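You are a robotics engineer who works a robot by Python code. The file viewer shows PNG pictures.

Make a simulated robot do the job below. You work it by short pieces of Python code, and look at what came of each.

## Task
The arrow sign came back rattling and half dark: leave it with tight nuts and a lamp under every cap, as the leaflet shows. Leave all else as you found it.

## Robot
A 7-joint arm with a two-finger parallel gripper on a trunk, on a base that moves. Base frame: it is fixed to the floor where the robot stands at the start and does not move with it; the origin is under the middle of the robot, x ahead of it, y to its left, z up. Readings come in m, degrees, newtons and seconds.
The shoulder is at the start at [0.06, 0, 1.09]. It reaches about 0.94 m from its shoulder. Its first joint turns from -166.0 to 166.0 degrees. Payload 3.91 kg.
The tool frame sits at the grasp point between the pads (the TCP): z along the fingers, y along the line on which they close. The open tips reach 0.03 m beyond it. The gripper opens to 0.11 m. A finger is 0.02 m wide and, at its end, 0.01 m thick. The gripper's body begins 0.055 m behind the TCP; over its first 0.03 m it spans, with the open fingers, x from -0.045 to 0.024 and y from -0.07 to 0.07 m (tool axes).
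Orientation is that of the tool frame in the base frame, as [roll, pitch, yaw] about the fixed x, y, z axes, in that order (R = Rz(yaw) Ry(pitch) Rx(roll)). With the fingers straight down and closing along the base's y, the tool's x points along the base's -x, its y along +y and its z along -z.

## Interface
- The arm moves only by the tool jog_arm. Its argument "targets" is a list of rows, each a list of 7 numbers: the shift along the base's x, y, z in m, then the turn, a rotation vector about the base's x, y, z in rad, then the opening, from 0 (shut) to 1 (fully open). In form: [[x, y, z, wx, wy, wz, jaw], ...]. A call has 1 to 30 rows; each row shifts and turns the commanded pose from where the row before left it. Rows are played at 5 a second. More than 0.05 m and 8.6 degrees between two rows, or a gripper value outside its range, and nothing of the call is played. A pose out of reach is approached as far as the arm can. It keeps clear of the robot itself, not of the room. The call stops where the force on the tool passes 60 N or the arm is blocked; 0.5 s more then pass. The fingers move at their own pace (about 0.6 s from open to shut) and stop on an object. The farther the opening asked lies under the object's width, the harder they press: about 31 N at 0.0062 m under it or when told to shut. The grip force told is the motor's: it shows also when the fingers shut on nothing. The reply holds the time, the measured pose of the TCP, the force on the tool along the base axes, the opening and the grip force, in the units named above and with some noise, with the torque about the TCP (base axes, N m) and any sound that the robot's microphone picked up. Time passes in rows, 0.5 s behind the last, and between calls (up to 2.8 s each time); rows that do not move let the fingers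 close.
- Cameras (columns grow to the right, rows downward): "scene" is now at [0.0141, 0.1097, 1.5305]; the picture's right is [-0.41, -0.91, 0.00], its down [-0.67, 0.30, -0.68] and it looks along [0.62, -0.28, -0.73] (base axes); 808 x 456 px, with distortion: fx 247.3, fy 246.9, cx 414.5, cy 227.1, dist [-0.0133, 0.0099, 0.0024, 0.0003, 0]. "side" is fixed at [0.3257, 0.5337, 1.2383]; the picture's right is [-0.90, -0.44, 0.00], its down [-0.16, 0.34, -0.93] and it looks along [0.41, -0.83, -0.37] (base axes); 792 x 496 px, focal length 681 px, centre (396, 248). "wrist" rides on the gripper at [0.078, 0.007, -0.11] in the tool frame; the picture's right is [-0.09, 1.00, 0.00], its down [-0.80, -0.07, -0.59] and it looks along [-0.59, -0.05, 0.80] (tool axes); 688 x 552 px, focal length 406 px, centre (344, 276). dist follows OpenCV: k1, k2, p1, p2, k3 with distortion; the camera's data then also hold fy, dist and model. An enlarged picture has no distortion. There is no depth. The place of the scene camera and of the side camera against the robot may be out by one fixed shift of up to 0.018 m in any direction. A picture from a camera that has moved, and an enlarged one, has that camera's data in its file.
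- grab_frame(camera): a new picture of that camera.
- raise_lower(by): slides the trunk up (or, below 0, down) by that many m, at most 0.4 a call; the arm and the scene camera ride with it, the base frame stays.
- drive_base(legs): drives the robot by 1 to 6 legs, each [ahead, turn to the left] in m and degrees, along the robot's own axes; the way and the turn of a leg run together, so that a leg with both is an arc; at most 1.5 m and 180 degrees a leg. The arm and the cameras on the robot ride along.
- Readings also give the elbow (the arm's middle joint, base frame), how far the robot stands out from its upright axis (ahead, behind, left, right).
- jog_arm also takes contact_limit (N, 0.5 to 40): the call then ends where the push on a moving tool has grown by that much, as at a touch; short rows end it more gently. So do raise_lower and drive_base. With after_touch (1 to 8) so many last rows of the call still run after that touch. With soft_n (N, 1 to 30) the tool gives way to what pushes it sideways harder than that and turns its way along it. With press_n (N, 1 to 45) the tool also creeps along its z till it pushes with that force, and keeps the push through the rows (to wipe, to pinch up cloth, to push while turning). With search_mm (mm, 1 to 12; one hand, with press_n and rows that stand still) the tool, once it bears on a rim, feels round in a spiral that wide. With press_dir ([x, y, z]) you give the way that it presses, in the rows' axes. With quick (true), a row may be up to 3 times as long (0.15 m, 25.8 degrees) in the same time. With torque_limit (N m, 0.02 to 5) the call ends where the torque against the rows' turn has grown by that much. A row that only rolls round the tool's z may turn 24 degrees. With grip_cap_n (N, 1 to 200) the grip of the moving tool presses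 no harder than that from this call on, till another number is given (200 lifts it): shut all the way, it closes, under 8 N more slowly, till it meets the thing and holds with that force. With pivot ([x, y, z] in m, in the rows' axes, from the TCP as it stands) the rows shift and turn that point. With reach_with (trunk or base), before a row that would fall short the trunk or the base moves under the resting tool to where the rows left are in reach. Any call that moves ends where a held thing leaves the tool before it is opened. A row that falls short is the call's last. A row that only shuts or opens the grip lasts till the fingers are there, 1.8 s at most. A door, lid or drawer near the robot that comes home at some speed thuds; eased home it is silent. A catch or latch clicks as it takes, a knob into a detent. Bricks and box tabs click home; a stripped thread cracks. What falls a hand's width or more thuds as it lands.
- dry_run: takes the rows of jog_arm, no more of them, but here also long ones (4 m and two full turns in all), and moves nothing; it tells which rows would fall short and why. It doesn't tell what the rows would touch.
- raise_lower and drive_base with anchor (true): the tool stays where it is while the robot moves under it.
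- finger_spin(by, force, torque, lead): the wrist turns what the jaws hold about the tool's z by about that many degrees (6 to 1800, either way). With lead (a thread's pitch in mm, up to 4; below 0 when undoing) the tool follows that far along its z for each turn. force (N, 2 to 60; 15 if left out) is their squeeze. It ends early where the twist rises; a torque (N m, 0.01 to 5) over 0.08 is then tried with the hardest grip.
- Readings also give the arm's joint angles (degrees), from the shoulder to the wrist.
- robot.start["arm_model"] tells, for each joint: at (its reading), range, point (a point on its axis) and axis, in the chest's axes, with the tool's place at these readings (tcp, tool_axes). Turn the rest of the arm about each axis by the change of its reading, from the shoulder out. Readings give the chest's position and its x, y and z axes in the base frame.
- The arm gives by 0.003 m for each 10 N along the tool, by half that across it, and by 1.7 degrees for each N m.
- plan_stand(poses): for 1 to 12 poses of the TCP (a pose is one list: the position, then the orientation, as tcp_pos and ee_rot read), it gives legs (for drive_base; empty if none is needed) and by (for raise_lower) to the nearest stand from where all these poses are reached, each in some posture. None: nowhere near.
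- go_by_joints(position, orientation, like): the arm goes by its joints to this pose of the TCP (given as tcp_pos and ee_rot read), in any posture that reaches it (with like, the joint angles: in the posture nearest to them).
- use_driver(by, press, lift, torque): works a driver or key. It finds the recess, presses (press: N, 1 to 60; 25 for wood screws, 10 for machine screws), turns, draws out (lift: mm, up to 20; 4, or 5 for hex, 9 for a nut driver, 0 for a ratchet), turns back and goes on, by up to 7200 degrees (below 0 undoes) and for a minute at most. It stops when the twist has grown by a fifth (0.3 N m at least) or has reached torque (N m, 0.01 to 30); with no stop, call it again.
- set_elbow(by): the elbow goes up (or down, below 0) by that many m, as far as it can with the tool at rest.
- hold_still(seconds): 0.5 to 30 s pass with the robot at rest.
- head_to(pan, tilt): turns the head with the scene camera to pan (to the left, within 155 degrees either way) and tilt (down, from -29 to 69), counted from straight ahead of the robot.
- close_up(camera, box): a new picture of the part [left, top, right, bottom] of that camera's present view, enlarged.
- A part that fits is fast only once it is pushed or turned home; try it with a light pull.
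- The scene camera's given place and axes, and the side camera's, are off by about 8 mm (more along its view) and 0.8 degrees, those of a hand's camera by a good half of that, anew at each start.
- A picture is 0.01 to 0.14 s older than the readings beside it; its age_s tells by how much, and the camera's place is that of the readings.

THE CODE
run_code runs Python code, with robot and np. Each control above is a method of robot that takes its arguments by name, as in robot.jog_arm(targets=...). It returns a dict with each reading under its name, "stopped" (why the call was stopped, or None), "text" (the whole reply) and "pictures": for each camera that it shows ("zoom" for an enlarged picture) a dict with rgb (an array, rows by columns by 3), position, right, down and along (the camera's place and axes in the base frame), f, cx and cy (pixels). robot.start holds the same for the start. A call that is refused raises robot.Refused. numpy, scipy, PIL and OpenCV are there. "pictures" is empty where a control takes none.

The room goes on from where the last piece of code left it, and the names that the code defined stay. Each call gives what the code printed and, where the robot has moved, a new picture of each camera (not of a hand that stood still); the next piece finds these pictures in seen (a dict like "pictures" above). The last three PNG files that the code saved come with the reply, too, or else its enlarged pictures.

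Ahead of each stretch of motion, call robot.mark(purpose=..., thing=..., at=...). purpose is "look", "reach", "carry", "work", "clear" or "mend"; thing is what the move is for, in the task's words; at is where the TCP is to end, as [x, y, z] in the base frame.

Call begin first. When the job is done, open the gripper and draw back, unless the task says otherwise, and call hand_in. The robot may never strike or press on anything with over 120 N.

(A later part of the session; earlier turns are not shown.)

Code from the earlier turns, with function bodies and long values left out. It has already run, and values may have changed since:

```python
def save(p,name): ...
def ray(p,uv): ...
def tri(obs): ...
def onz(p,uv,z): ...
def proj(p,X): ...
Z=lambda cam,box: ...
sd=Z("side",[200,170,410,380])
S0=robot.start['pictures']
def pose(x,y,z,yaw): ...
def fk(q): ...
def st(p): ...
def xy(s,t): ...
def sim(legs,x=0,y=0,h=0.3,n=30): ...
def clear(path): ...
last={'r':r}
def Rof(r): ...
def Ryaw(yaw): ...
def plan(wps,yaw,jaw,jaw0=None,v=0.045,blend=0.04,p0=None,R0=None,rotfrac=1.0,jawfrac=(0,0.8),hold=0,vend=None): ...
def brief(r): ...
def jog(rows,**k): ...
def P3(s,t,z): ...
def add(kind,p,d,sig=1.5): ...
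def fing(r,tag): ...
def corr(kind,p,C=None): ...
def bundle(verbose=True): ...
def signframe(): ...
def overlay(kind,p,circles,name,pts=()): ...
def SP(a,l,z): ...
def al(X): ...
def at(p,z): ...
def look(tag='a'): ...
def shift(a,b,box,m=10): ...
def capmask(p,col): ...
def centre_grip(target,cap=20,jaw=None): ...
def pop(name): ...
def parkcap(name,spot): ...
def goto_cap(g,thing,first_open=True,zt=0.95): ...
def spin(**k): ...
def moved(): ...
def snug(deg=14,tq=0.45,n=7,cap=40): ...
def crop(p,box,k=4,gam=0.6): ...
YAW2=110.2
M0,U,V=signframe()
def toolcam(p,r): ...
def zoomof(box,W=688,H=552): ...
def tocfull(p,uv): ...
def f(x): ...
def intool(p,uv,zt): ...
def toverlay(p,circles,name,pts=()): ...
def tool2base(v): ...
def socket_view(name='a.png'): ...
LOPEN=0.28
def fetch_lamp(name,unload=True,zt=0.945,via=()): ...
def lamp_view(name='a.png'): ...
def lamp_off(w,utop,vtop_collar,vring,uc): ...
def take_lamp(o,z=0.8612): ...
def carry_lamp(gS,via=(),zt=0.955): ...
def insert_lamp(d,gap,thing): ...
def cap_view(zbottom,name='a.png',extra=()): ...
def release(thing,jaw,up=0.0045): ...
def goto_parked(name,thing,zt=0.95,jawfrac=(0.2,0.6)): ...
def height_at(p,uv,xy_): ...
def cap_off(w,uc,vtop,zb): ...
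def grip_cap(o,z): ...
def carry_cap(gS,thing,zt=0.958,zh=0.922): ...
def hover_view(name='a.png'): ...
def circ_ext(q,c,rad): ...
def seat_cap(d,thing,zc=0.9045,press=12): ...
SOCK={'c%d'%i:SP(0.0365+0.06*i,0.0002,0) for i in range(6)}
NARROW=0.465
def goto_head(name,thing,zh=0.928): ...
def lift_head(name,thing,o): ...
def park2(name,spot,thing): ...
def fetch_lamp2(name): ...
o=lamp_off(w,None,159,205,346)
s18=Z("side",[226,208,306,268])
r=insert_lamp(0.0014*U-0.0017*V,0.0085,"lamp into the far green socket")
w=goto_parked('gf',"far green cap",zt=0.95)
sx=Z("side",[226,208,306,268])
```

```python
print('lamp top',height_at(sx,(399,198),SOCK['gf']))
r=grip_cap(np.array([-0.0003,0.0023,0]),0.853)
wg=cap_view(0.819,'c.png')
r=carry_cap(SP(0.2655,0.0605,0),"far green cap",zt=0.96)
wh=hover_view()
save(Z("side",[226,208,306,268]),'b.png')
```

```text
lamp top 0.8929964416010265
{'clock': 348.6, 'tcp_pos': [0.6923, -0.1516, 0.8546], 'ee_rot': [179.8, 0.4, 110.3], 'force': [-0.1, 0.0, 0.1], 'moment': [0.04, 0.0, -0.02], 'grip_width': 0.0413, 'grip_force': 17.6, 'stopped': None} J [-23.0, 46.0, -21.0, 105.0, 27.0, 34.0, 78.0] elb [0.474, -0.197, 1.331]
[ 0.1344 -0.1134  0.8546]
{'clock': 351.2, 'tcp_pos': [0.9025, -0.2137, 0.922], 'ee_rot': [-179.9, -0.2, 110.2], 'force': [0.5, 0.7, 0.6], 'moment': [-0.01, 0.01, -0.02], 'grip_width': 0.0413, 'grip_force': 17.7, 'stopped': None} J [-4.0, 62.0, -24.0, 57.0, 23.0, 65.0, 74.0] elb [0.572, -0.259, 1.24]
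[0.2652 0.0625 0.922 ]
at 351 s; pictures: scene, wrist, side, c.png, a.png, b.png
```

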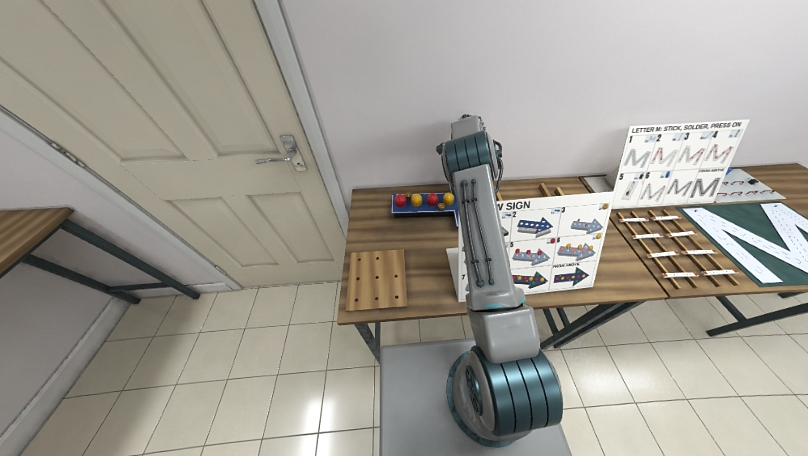

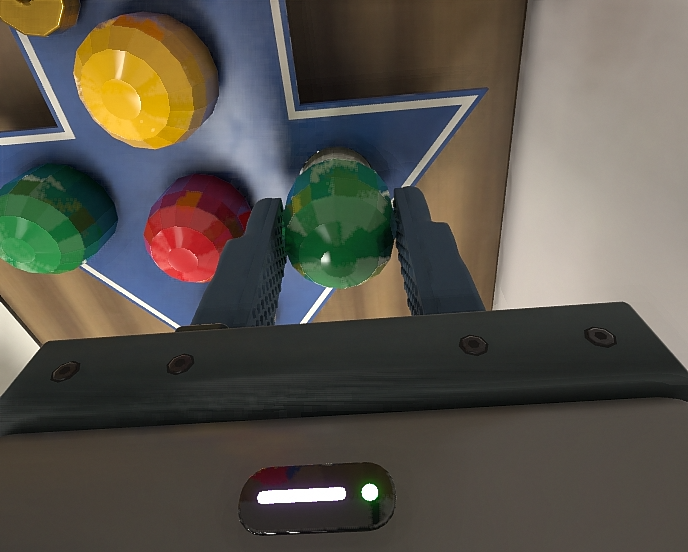

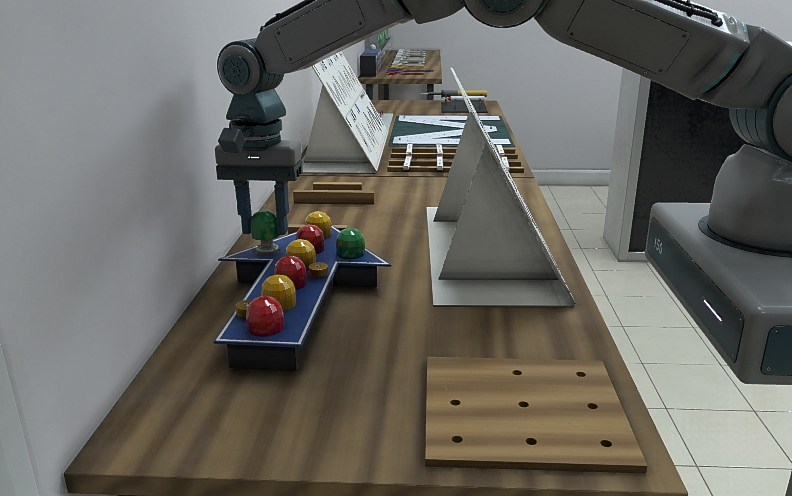

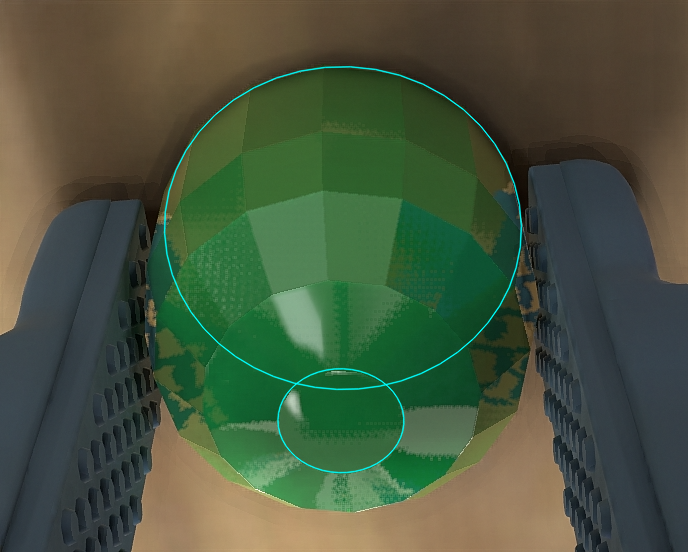

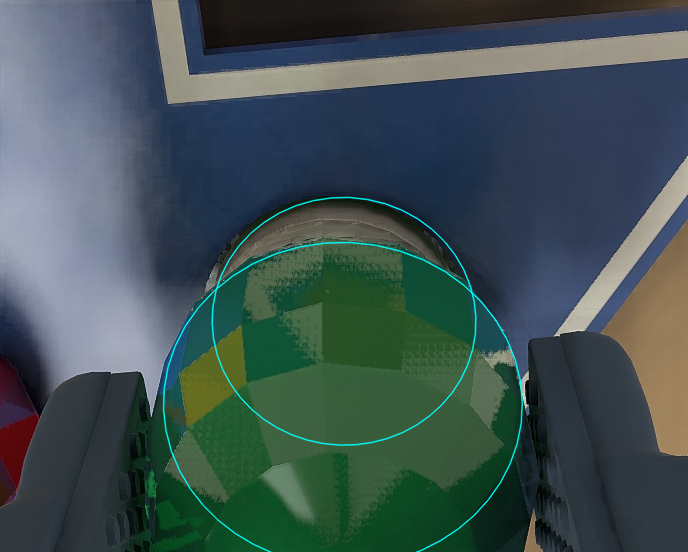

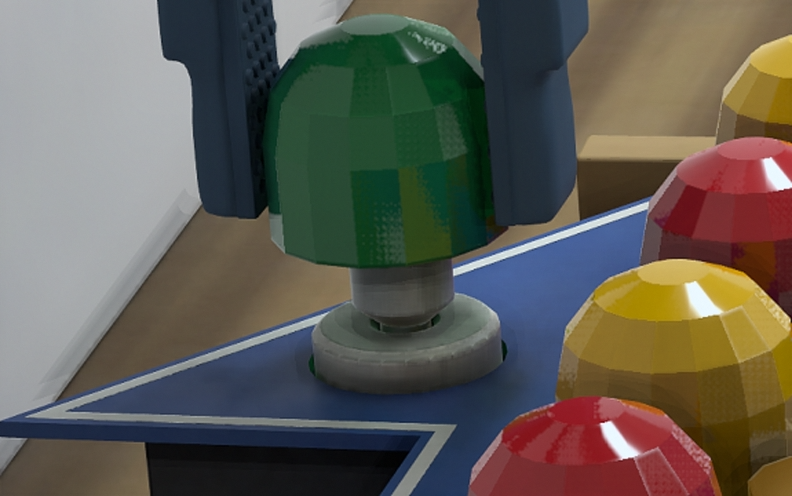

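```python
d=tool2base([-0.0005,-0.0017,0]);d[2]=0
r=seat_cap(d,"far green cap",zc=0.905)
assert 'snap' in r['text']
release("far green cap",NARROW,up=0.0065)
SOCK['gn']=SP(0.2653,-0.0603,0)
w=goto_head('gn',"near green cap")
save(Z("side",[245,195,375,280]),'b.png')
```

```text
{'clock': 352.2, 'tcp_pos': [0.9014, -0.2151, 0.9049], 'ee_rot': [-179.9, -0.2, 110.2], 'force': [0.0, 0.1, 0.0], 'moment': [0.02, -0.02, 0.0], 'grip_width': 0.0413, 'grip_force': 18.2, 'stopped': None} J [-4.0, 62.0, -24.0, 59.0, 24.0, 63.0, 74.0] elb [0.577, -0.256, 1.234]
[0.2661 0.061  0.9049]
{'clock': 353.6, 'tcp_pos': [0.9024, -0.2153, 0.8964], 'ee_rot': [179.7, -0.1, 110.2], 'force': [3.9, 2.5, 10.3], 'moment': [0.06, 0.05, 0.01], 'grip_width': 0.0413, 'grip_force': 17.4, 'stopped': None} J [-4.0, 63.0, -24.0, 58.0, 24.0, 62.0, 74.0] elb [0.578, -0.258, 1.231]
   >> ['mean force: [1.5, 1.57, 5.59]', 'heard: snap']
[0.2666 0.0619 0.8964]
{'clock': 354.4, 'tcp_pos': [0.9002, -0.216, 0.8979], 'ee_rot': [-180.0, -0.1, 110.2], 'force': [-0.6, -0.8, 0.5], 'moment': [0.0, 0.01, -0.01], 'grip_width': 0.0512, 'grip_force': 0.1, 'stopped': None} J [-4.0, 63.0, -24.0, 59.0, 24.0, 63.0, 74.0] elb [0.574, -0.258, 1.231]
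{'clock': 356.2, 'tcp_pos': [0.7879, -0.2561, 0.9285], 'ee_rot': [-180.0, -0.1, 110.3], 'force': [-0.1, 0.2, 0.8], 'moment': [0.0, 0.01, 0.01], 'grip_width': 0.0512, 'grip_force': 0.0, 'stopped': None} J [-9.0, 44.0, -24.0, 94.0, 23.0, 48.0, 68.0] elb [0.505, -0.262, 1.34]
[ 0.2655 -0.0596  0.9285]
at 356 s; pictures: scene, wrist, side, a.png, b.png
```

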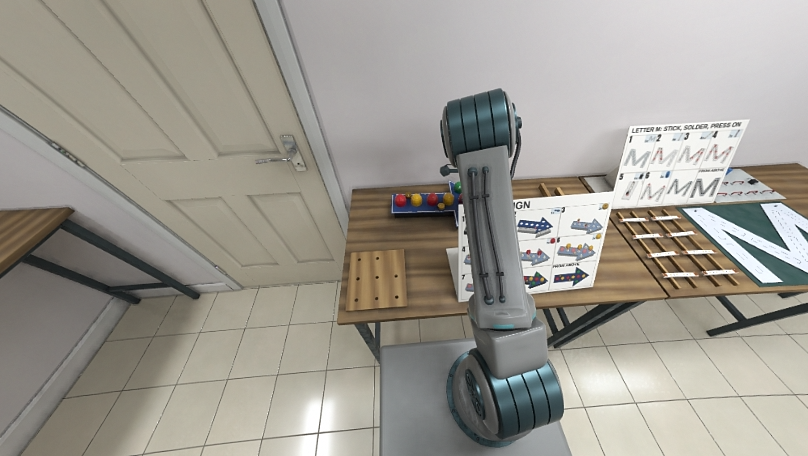

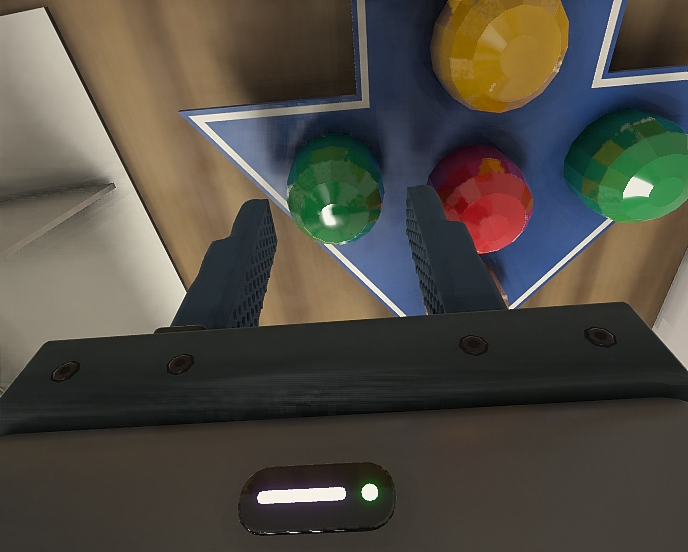

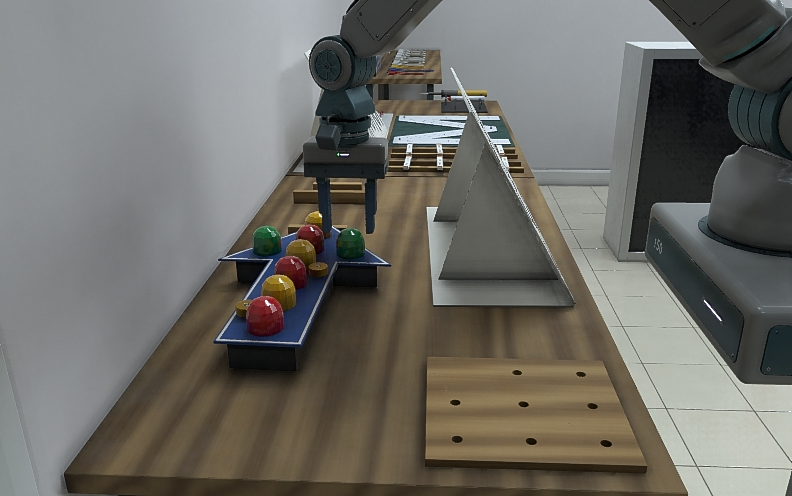

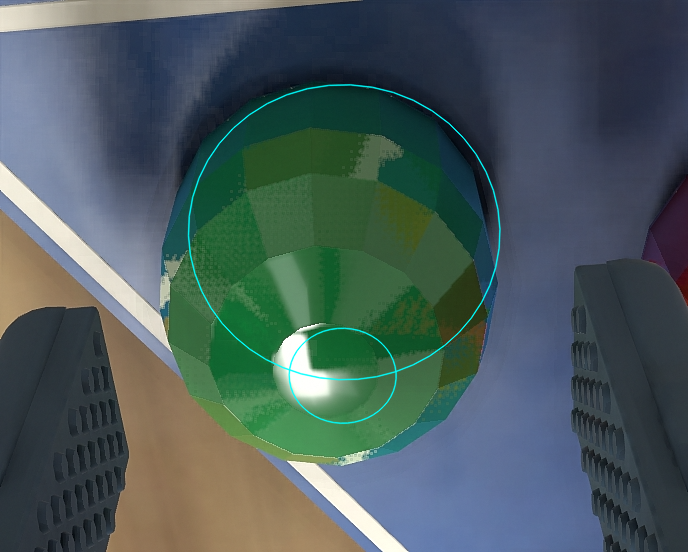

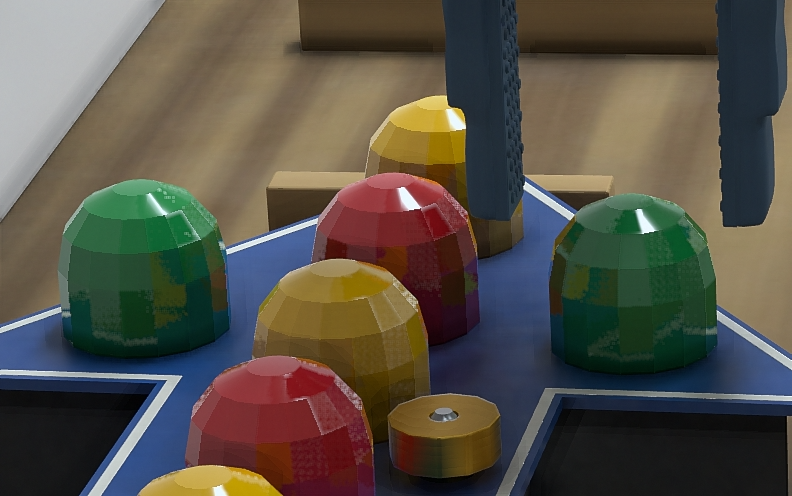

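```python
o=intool(w,(326,370),last['r']['tcp_pos'][2]-0.901);o[2]=0;print(o)
p=np.array(last['r']['tcp_pos']);g=at(p+tool2base(o),0.8975)
r=jog(plan([at(g,0.915),g],YAW2,NARROW,v=0.018,blend=0.008)+[[0,0,0,0,0,0,0.0]],grip_cap_n=20);print(al(r['tcp_pos']))
assert r['stopped'] is None and 0.039<r['grip_width']<0.043
robot.mark(purpose="work",thing="near green cap",at=at(g,0.923).tolist())
r=pop('gn')
assert r['stopped'] is None and 'pop' in r['text']
r=jog([[0,0,0.010,0,0,0,0.0],[0,0,0.007,0,0,0,0.0]]);print(al(r['tcp_pos']))
wh=hover_view()
sx=Z("side",[310,205,390,265]);save(sx,'b.png')
```

```text
[ 0.001  -0.0017  0.    ]
{'clock': 357.8, 'tcp_pos': [0.7858, -0.2558, 0.8978], 'ee_rot': [-179.9, -0.1, 110.2], 'force': [0.0, 0.4, 0.1], 'moment': [0.04, 0.03, 0.0], 'grip_width': 0.041, 'grip_force': 18.2, 'stopped': None} J [-8.0, 46.0, -23.0, 94.0, 24.0, 44.0, 67.0] elb [0.514, -0.262, 1.329]
[ 0.2645 -0.0615  0.8978]
grip at [ 0.2645 -0.0615  0.8978]
{'clock': 358.8, 'tcp_pos': [0.7854, -0.2558, 0.905], 'ee_rot': [-179.9, -0.1, 110.2], 'force': [0.3, -0.7, -0.1], 'moment': [0.01, -0.01, 0.0], 'grip_width': 0.041, 'grip_force': 18.0, 'stopped': None} J [-8.0, 46.0, -23.0, 94.0, 24.0, 45.0, 67.0] elb [0.514, -0.255, 1.33]
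   >> ['heard: pop']
{'clock': 359.6, 'tcp_pos': [0.7847, -0.2557, 0.923], 'ee_rot': [-179.9, -0.1, 110.2], 'force': [-0.3, 0.7, 0.1], 'moment': [0.0, 0.0, 0.0], 'grip_width': 0.041, 'grip_force': 18.6, 'stopped': None} J [-9.0, 44.0, -24.0, 94.0, 23.0, 47.0, 68.0] elb [0.505, -0.262, 1.341]
[ 0.264  -0.0625  0.923 ]
at 360 s; pictures: scene, wrist, side, a.png, b.png
```

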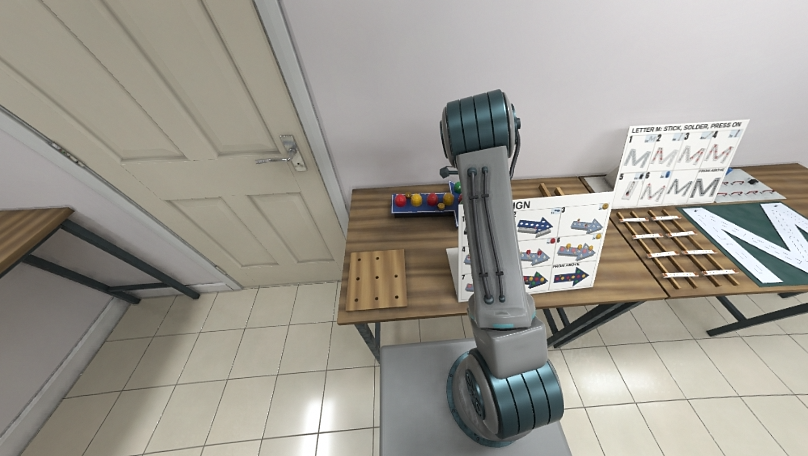

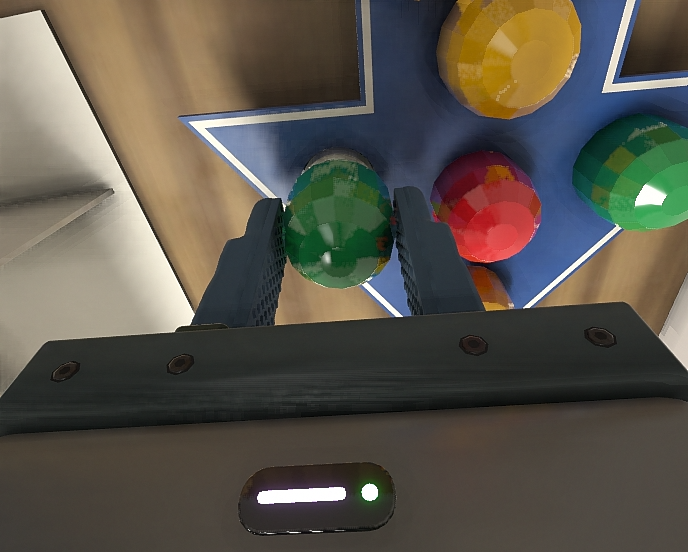

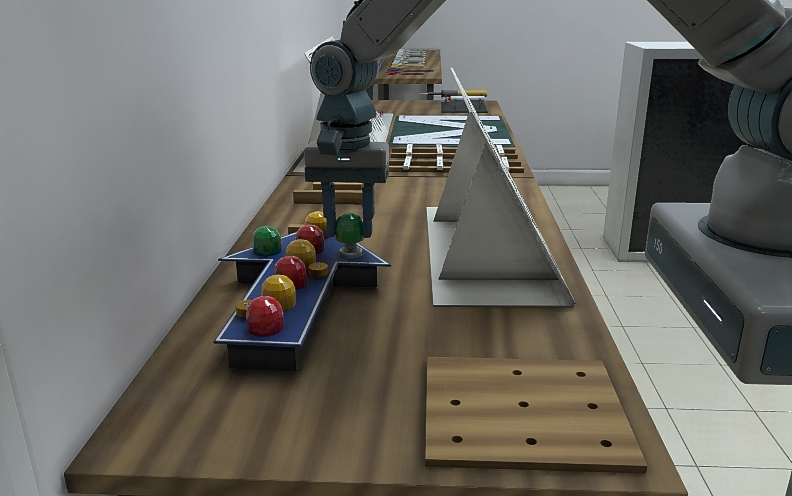

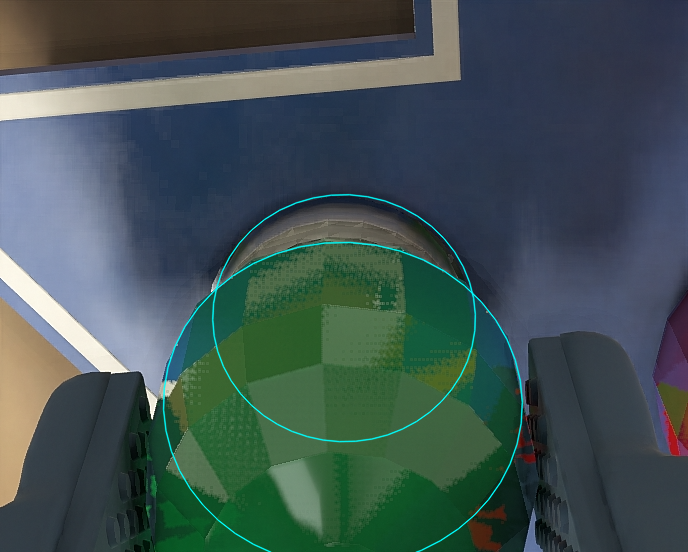

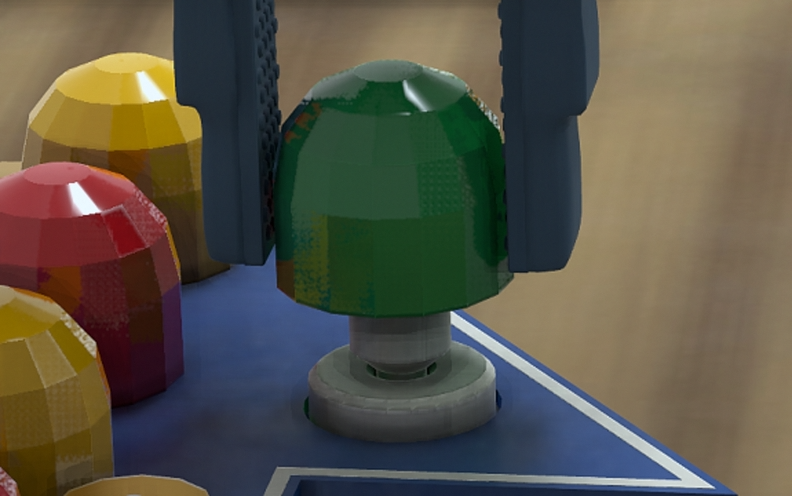

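```python
d=tool2base([-0.0006,0,0]);d[2]=0
r=seat_cap(d,"near green cap",zc=0.905)
assert 'snap' in r['text']
release("near green cap",NARROW,up=0.0065)
home=SP(0.06,-0.16,1.08)
robot.mark(purpose="clear",thing="arrow sign",at=home.tolist())
p=np.array(last['r']['tcp_pos'])
r=jog([[0,0,0.015,0,0,0,NARROW]]+plan([at(p,1.0),home],YAW2,1.0,p0=p+[0,0,0.015],v=0.045,blend=0.05,jawfrac=(0.3,0.9),hold=1))
sdn=Z("side",[200,170,410,380]);save(sdn,'a.png')
moved()
A=sd['rgb'].astype(np.float32);B=sdn['rgb'].astype(np.float32)
for k,(u,v) in {'c0':(301,304),'c1':(333,253),'c2':(361,208),'c3':(385,168),'c4':(407,133),'c5':(427,101),'gf':(305,136),'gn':(504,142)}.items(): print(k,shift(A,B,(u-28,v-10,u+28,v+22)))
A=S0['side']['rgb'].astype(np.float32);B=robot.grab_frame(camera='side')['pictures']['side']['rgb'].astype(np.float32)
for k,bx_ in {'board':(415,445,470,480),'board2':(610,435,660,480),'leaflet':(420,265,470,315),'leaflet2':(530,265,585,312),'bars':(285,180,345,210)}.items(): print(k,shift(A,B,bx_,m=6))
save(Z("side",[215,240,345,345]),'b.png')
```

```text
{'clock': 360.6, 'tcp_pos': [0.7871, -0.2566, 0.9045], 'ee_rot': [-179.9, -0.1, 110.2], 'force': [0.6, 0.7, -0.7], 'moment': [0.0, 0.0, 0.0], 'grip_width': 0.041, 'grip_force': 17.8, 'stopped': None} J [-8.0, 46.0, -23.0, 94.0, 24.0, 45.0, 67.0] elb [0.514, -0.261, 1.331]
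[ 0.2657 -0.0606  0.9045]
{'clock': 362.0, 'tcp_pos': [0.7856, -0.2558, 0.8978], 'ee_rot': [-180.0, -0.1, 110.2], 'force': [-0.9, -0.6, 10.4], 'moment': [-0.01, 0.08, 0.02], 'grip_width': 0.041, 'grip_force': 17.8, 'stopped': None} J [-8.0, 46.0, -23.0, 94.0, 24.0, 44.0, 67.0] elb [0.515, -0.261, 1.327]
   >> ['mean force: [-0.83, 0.07, 8.03]', 'heard: snap']
[ 0.2644 -0.0617  0.8978]
{'clock': 362.9, 'tcp_pos': [0.786, -0.256, 0.8983], 'ee_rot': [-179.9, -0.1, 110.2], 'force': [0.7, 0.8, 0.9], 'moment': [-0.03, -0.03, -0.02], 'grip_width': 0.0511, 'grip_force': 0.1, 'stopped': None} J [-8.0, 46.0, -23.0, 94.0, 24.0, 45.0, 67.0] elb [0.516, -0.261, 1.33]
{'clock': 365.5, 'tcp_pos': [0.6227, -0.0986, 1.0787], 'ee_rot': [179.9, 0.3, 110.1], 'force': [-0.4, -0.4, 0.1], 'moment': [-0.03, -0.01, 0.01], 'grip_width': 0.11, 'grip_force': 0.1, 'stopped': None} J [-38.0, 21.0, -28.0, 103.0, 11.0, 59.0, 100.0] elb [0.35, -0.261, 1.436]
{'tf': (-0.4, -0.1, 0.976), 'tn': (-0.41, -0.13, 0.973), 'wn': (-0.05, 0.08, 0.986), 'wf': (0.11, -0.02, 0.993), 'baseL': (-0.33, 0.17, 0.981), 'baseR': (-0.29, -0.13, 0.98)}
c0 (-0.36, 0.15, 0.963)
c1 (-0.2, 0.02, 0.968)
c2 (-0.02, 0.02, 0.994)
c3 (0.08, -0.02, 0.993)
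c4 (0.18, -0.01, 0.973)
c5 (0.29, -0.0, 0.974)
gf (0.2, -0.06, 0.955)
gn (0.18, -0.01, 0.981)
board (0.01, -0.06, 0.953)
board2 (-0.01, -0.02, 0.995)
leaflet (0.0, -0.0, 0.998)
leaflet2 (0.0, 0.05, 0.982)
bars (0.01, -0.0, 0.999)
at 365 s; pictures: scene, wrist, side, a.png, b.png
```

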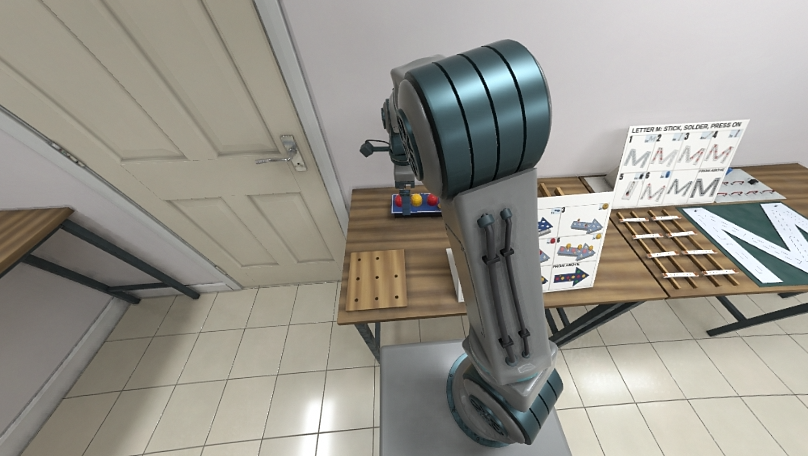

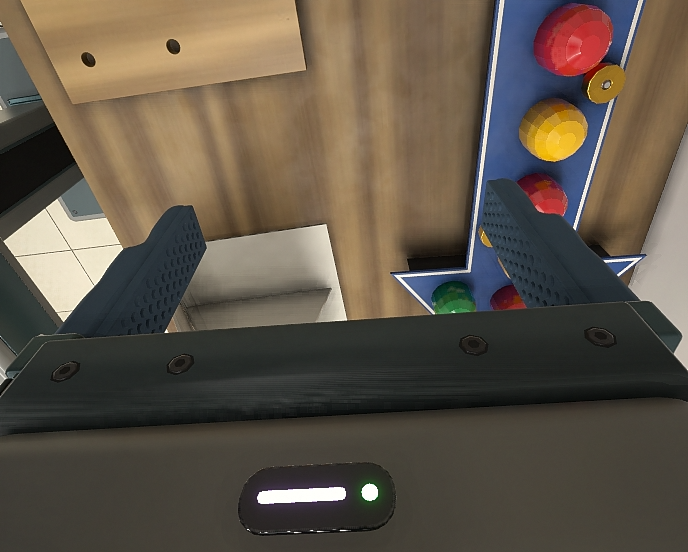

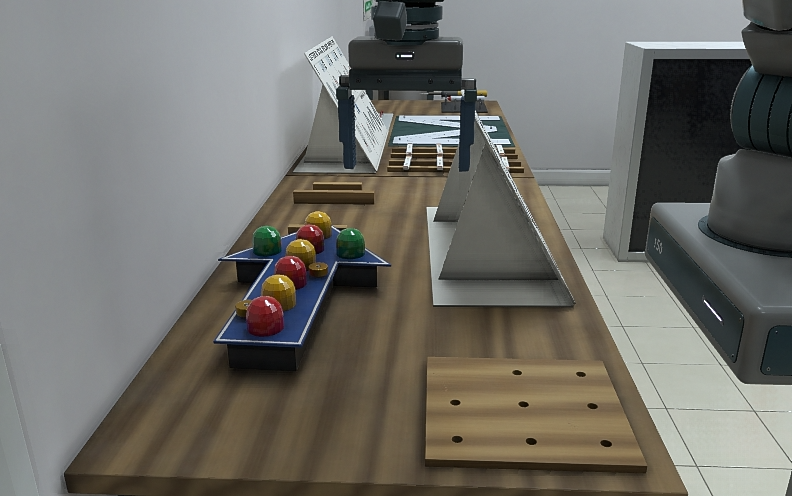

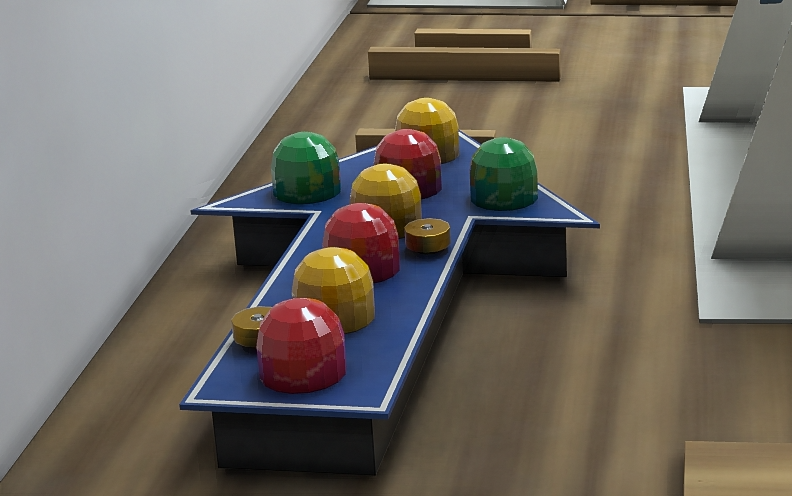

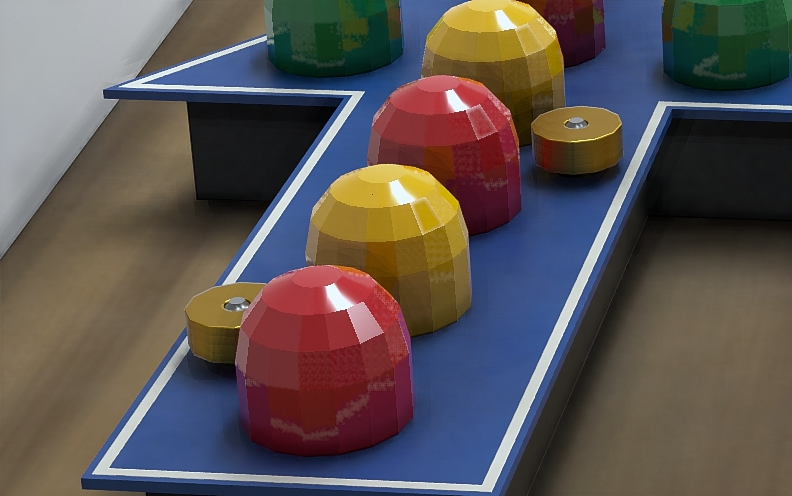

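Request:
hand_in()

```text
Handed in.
```

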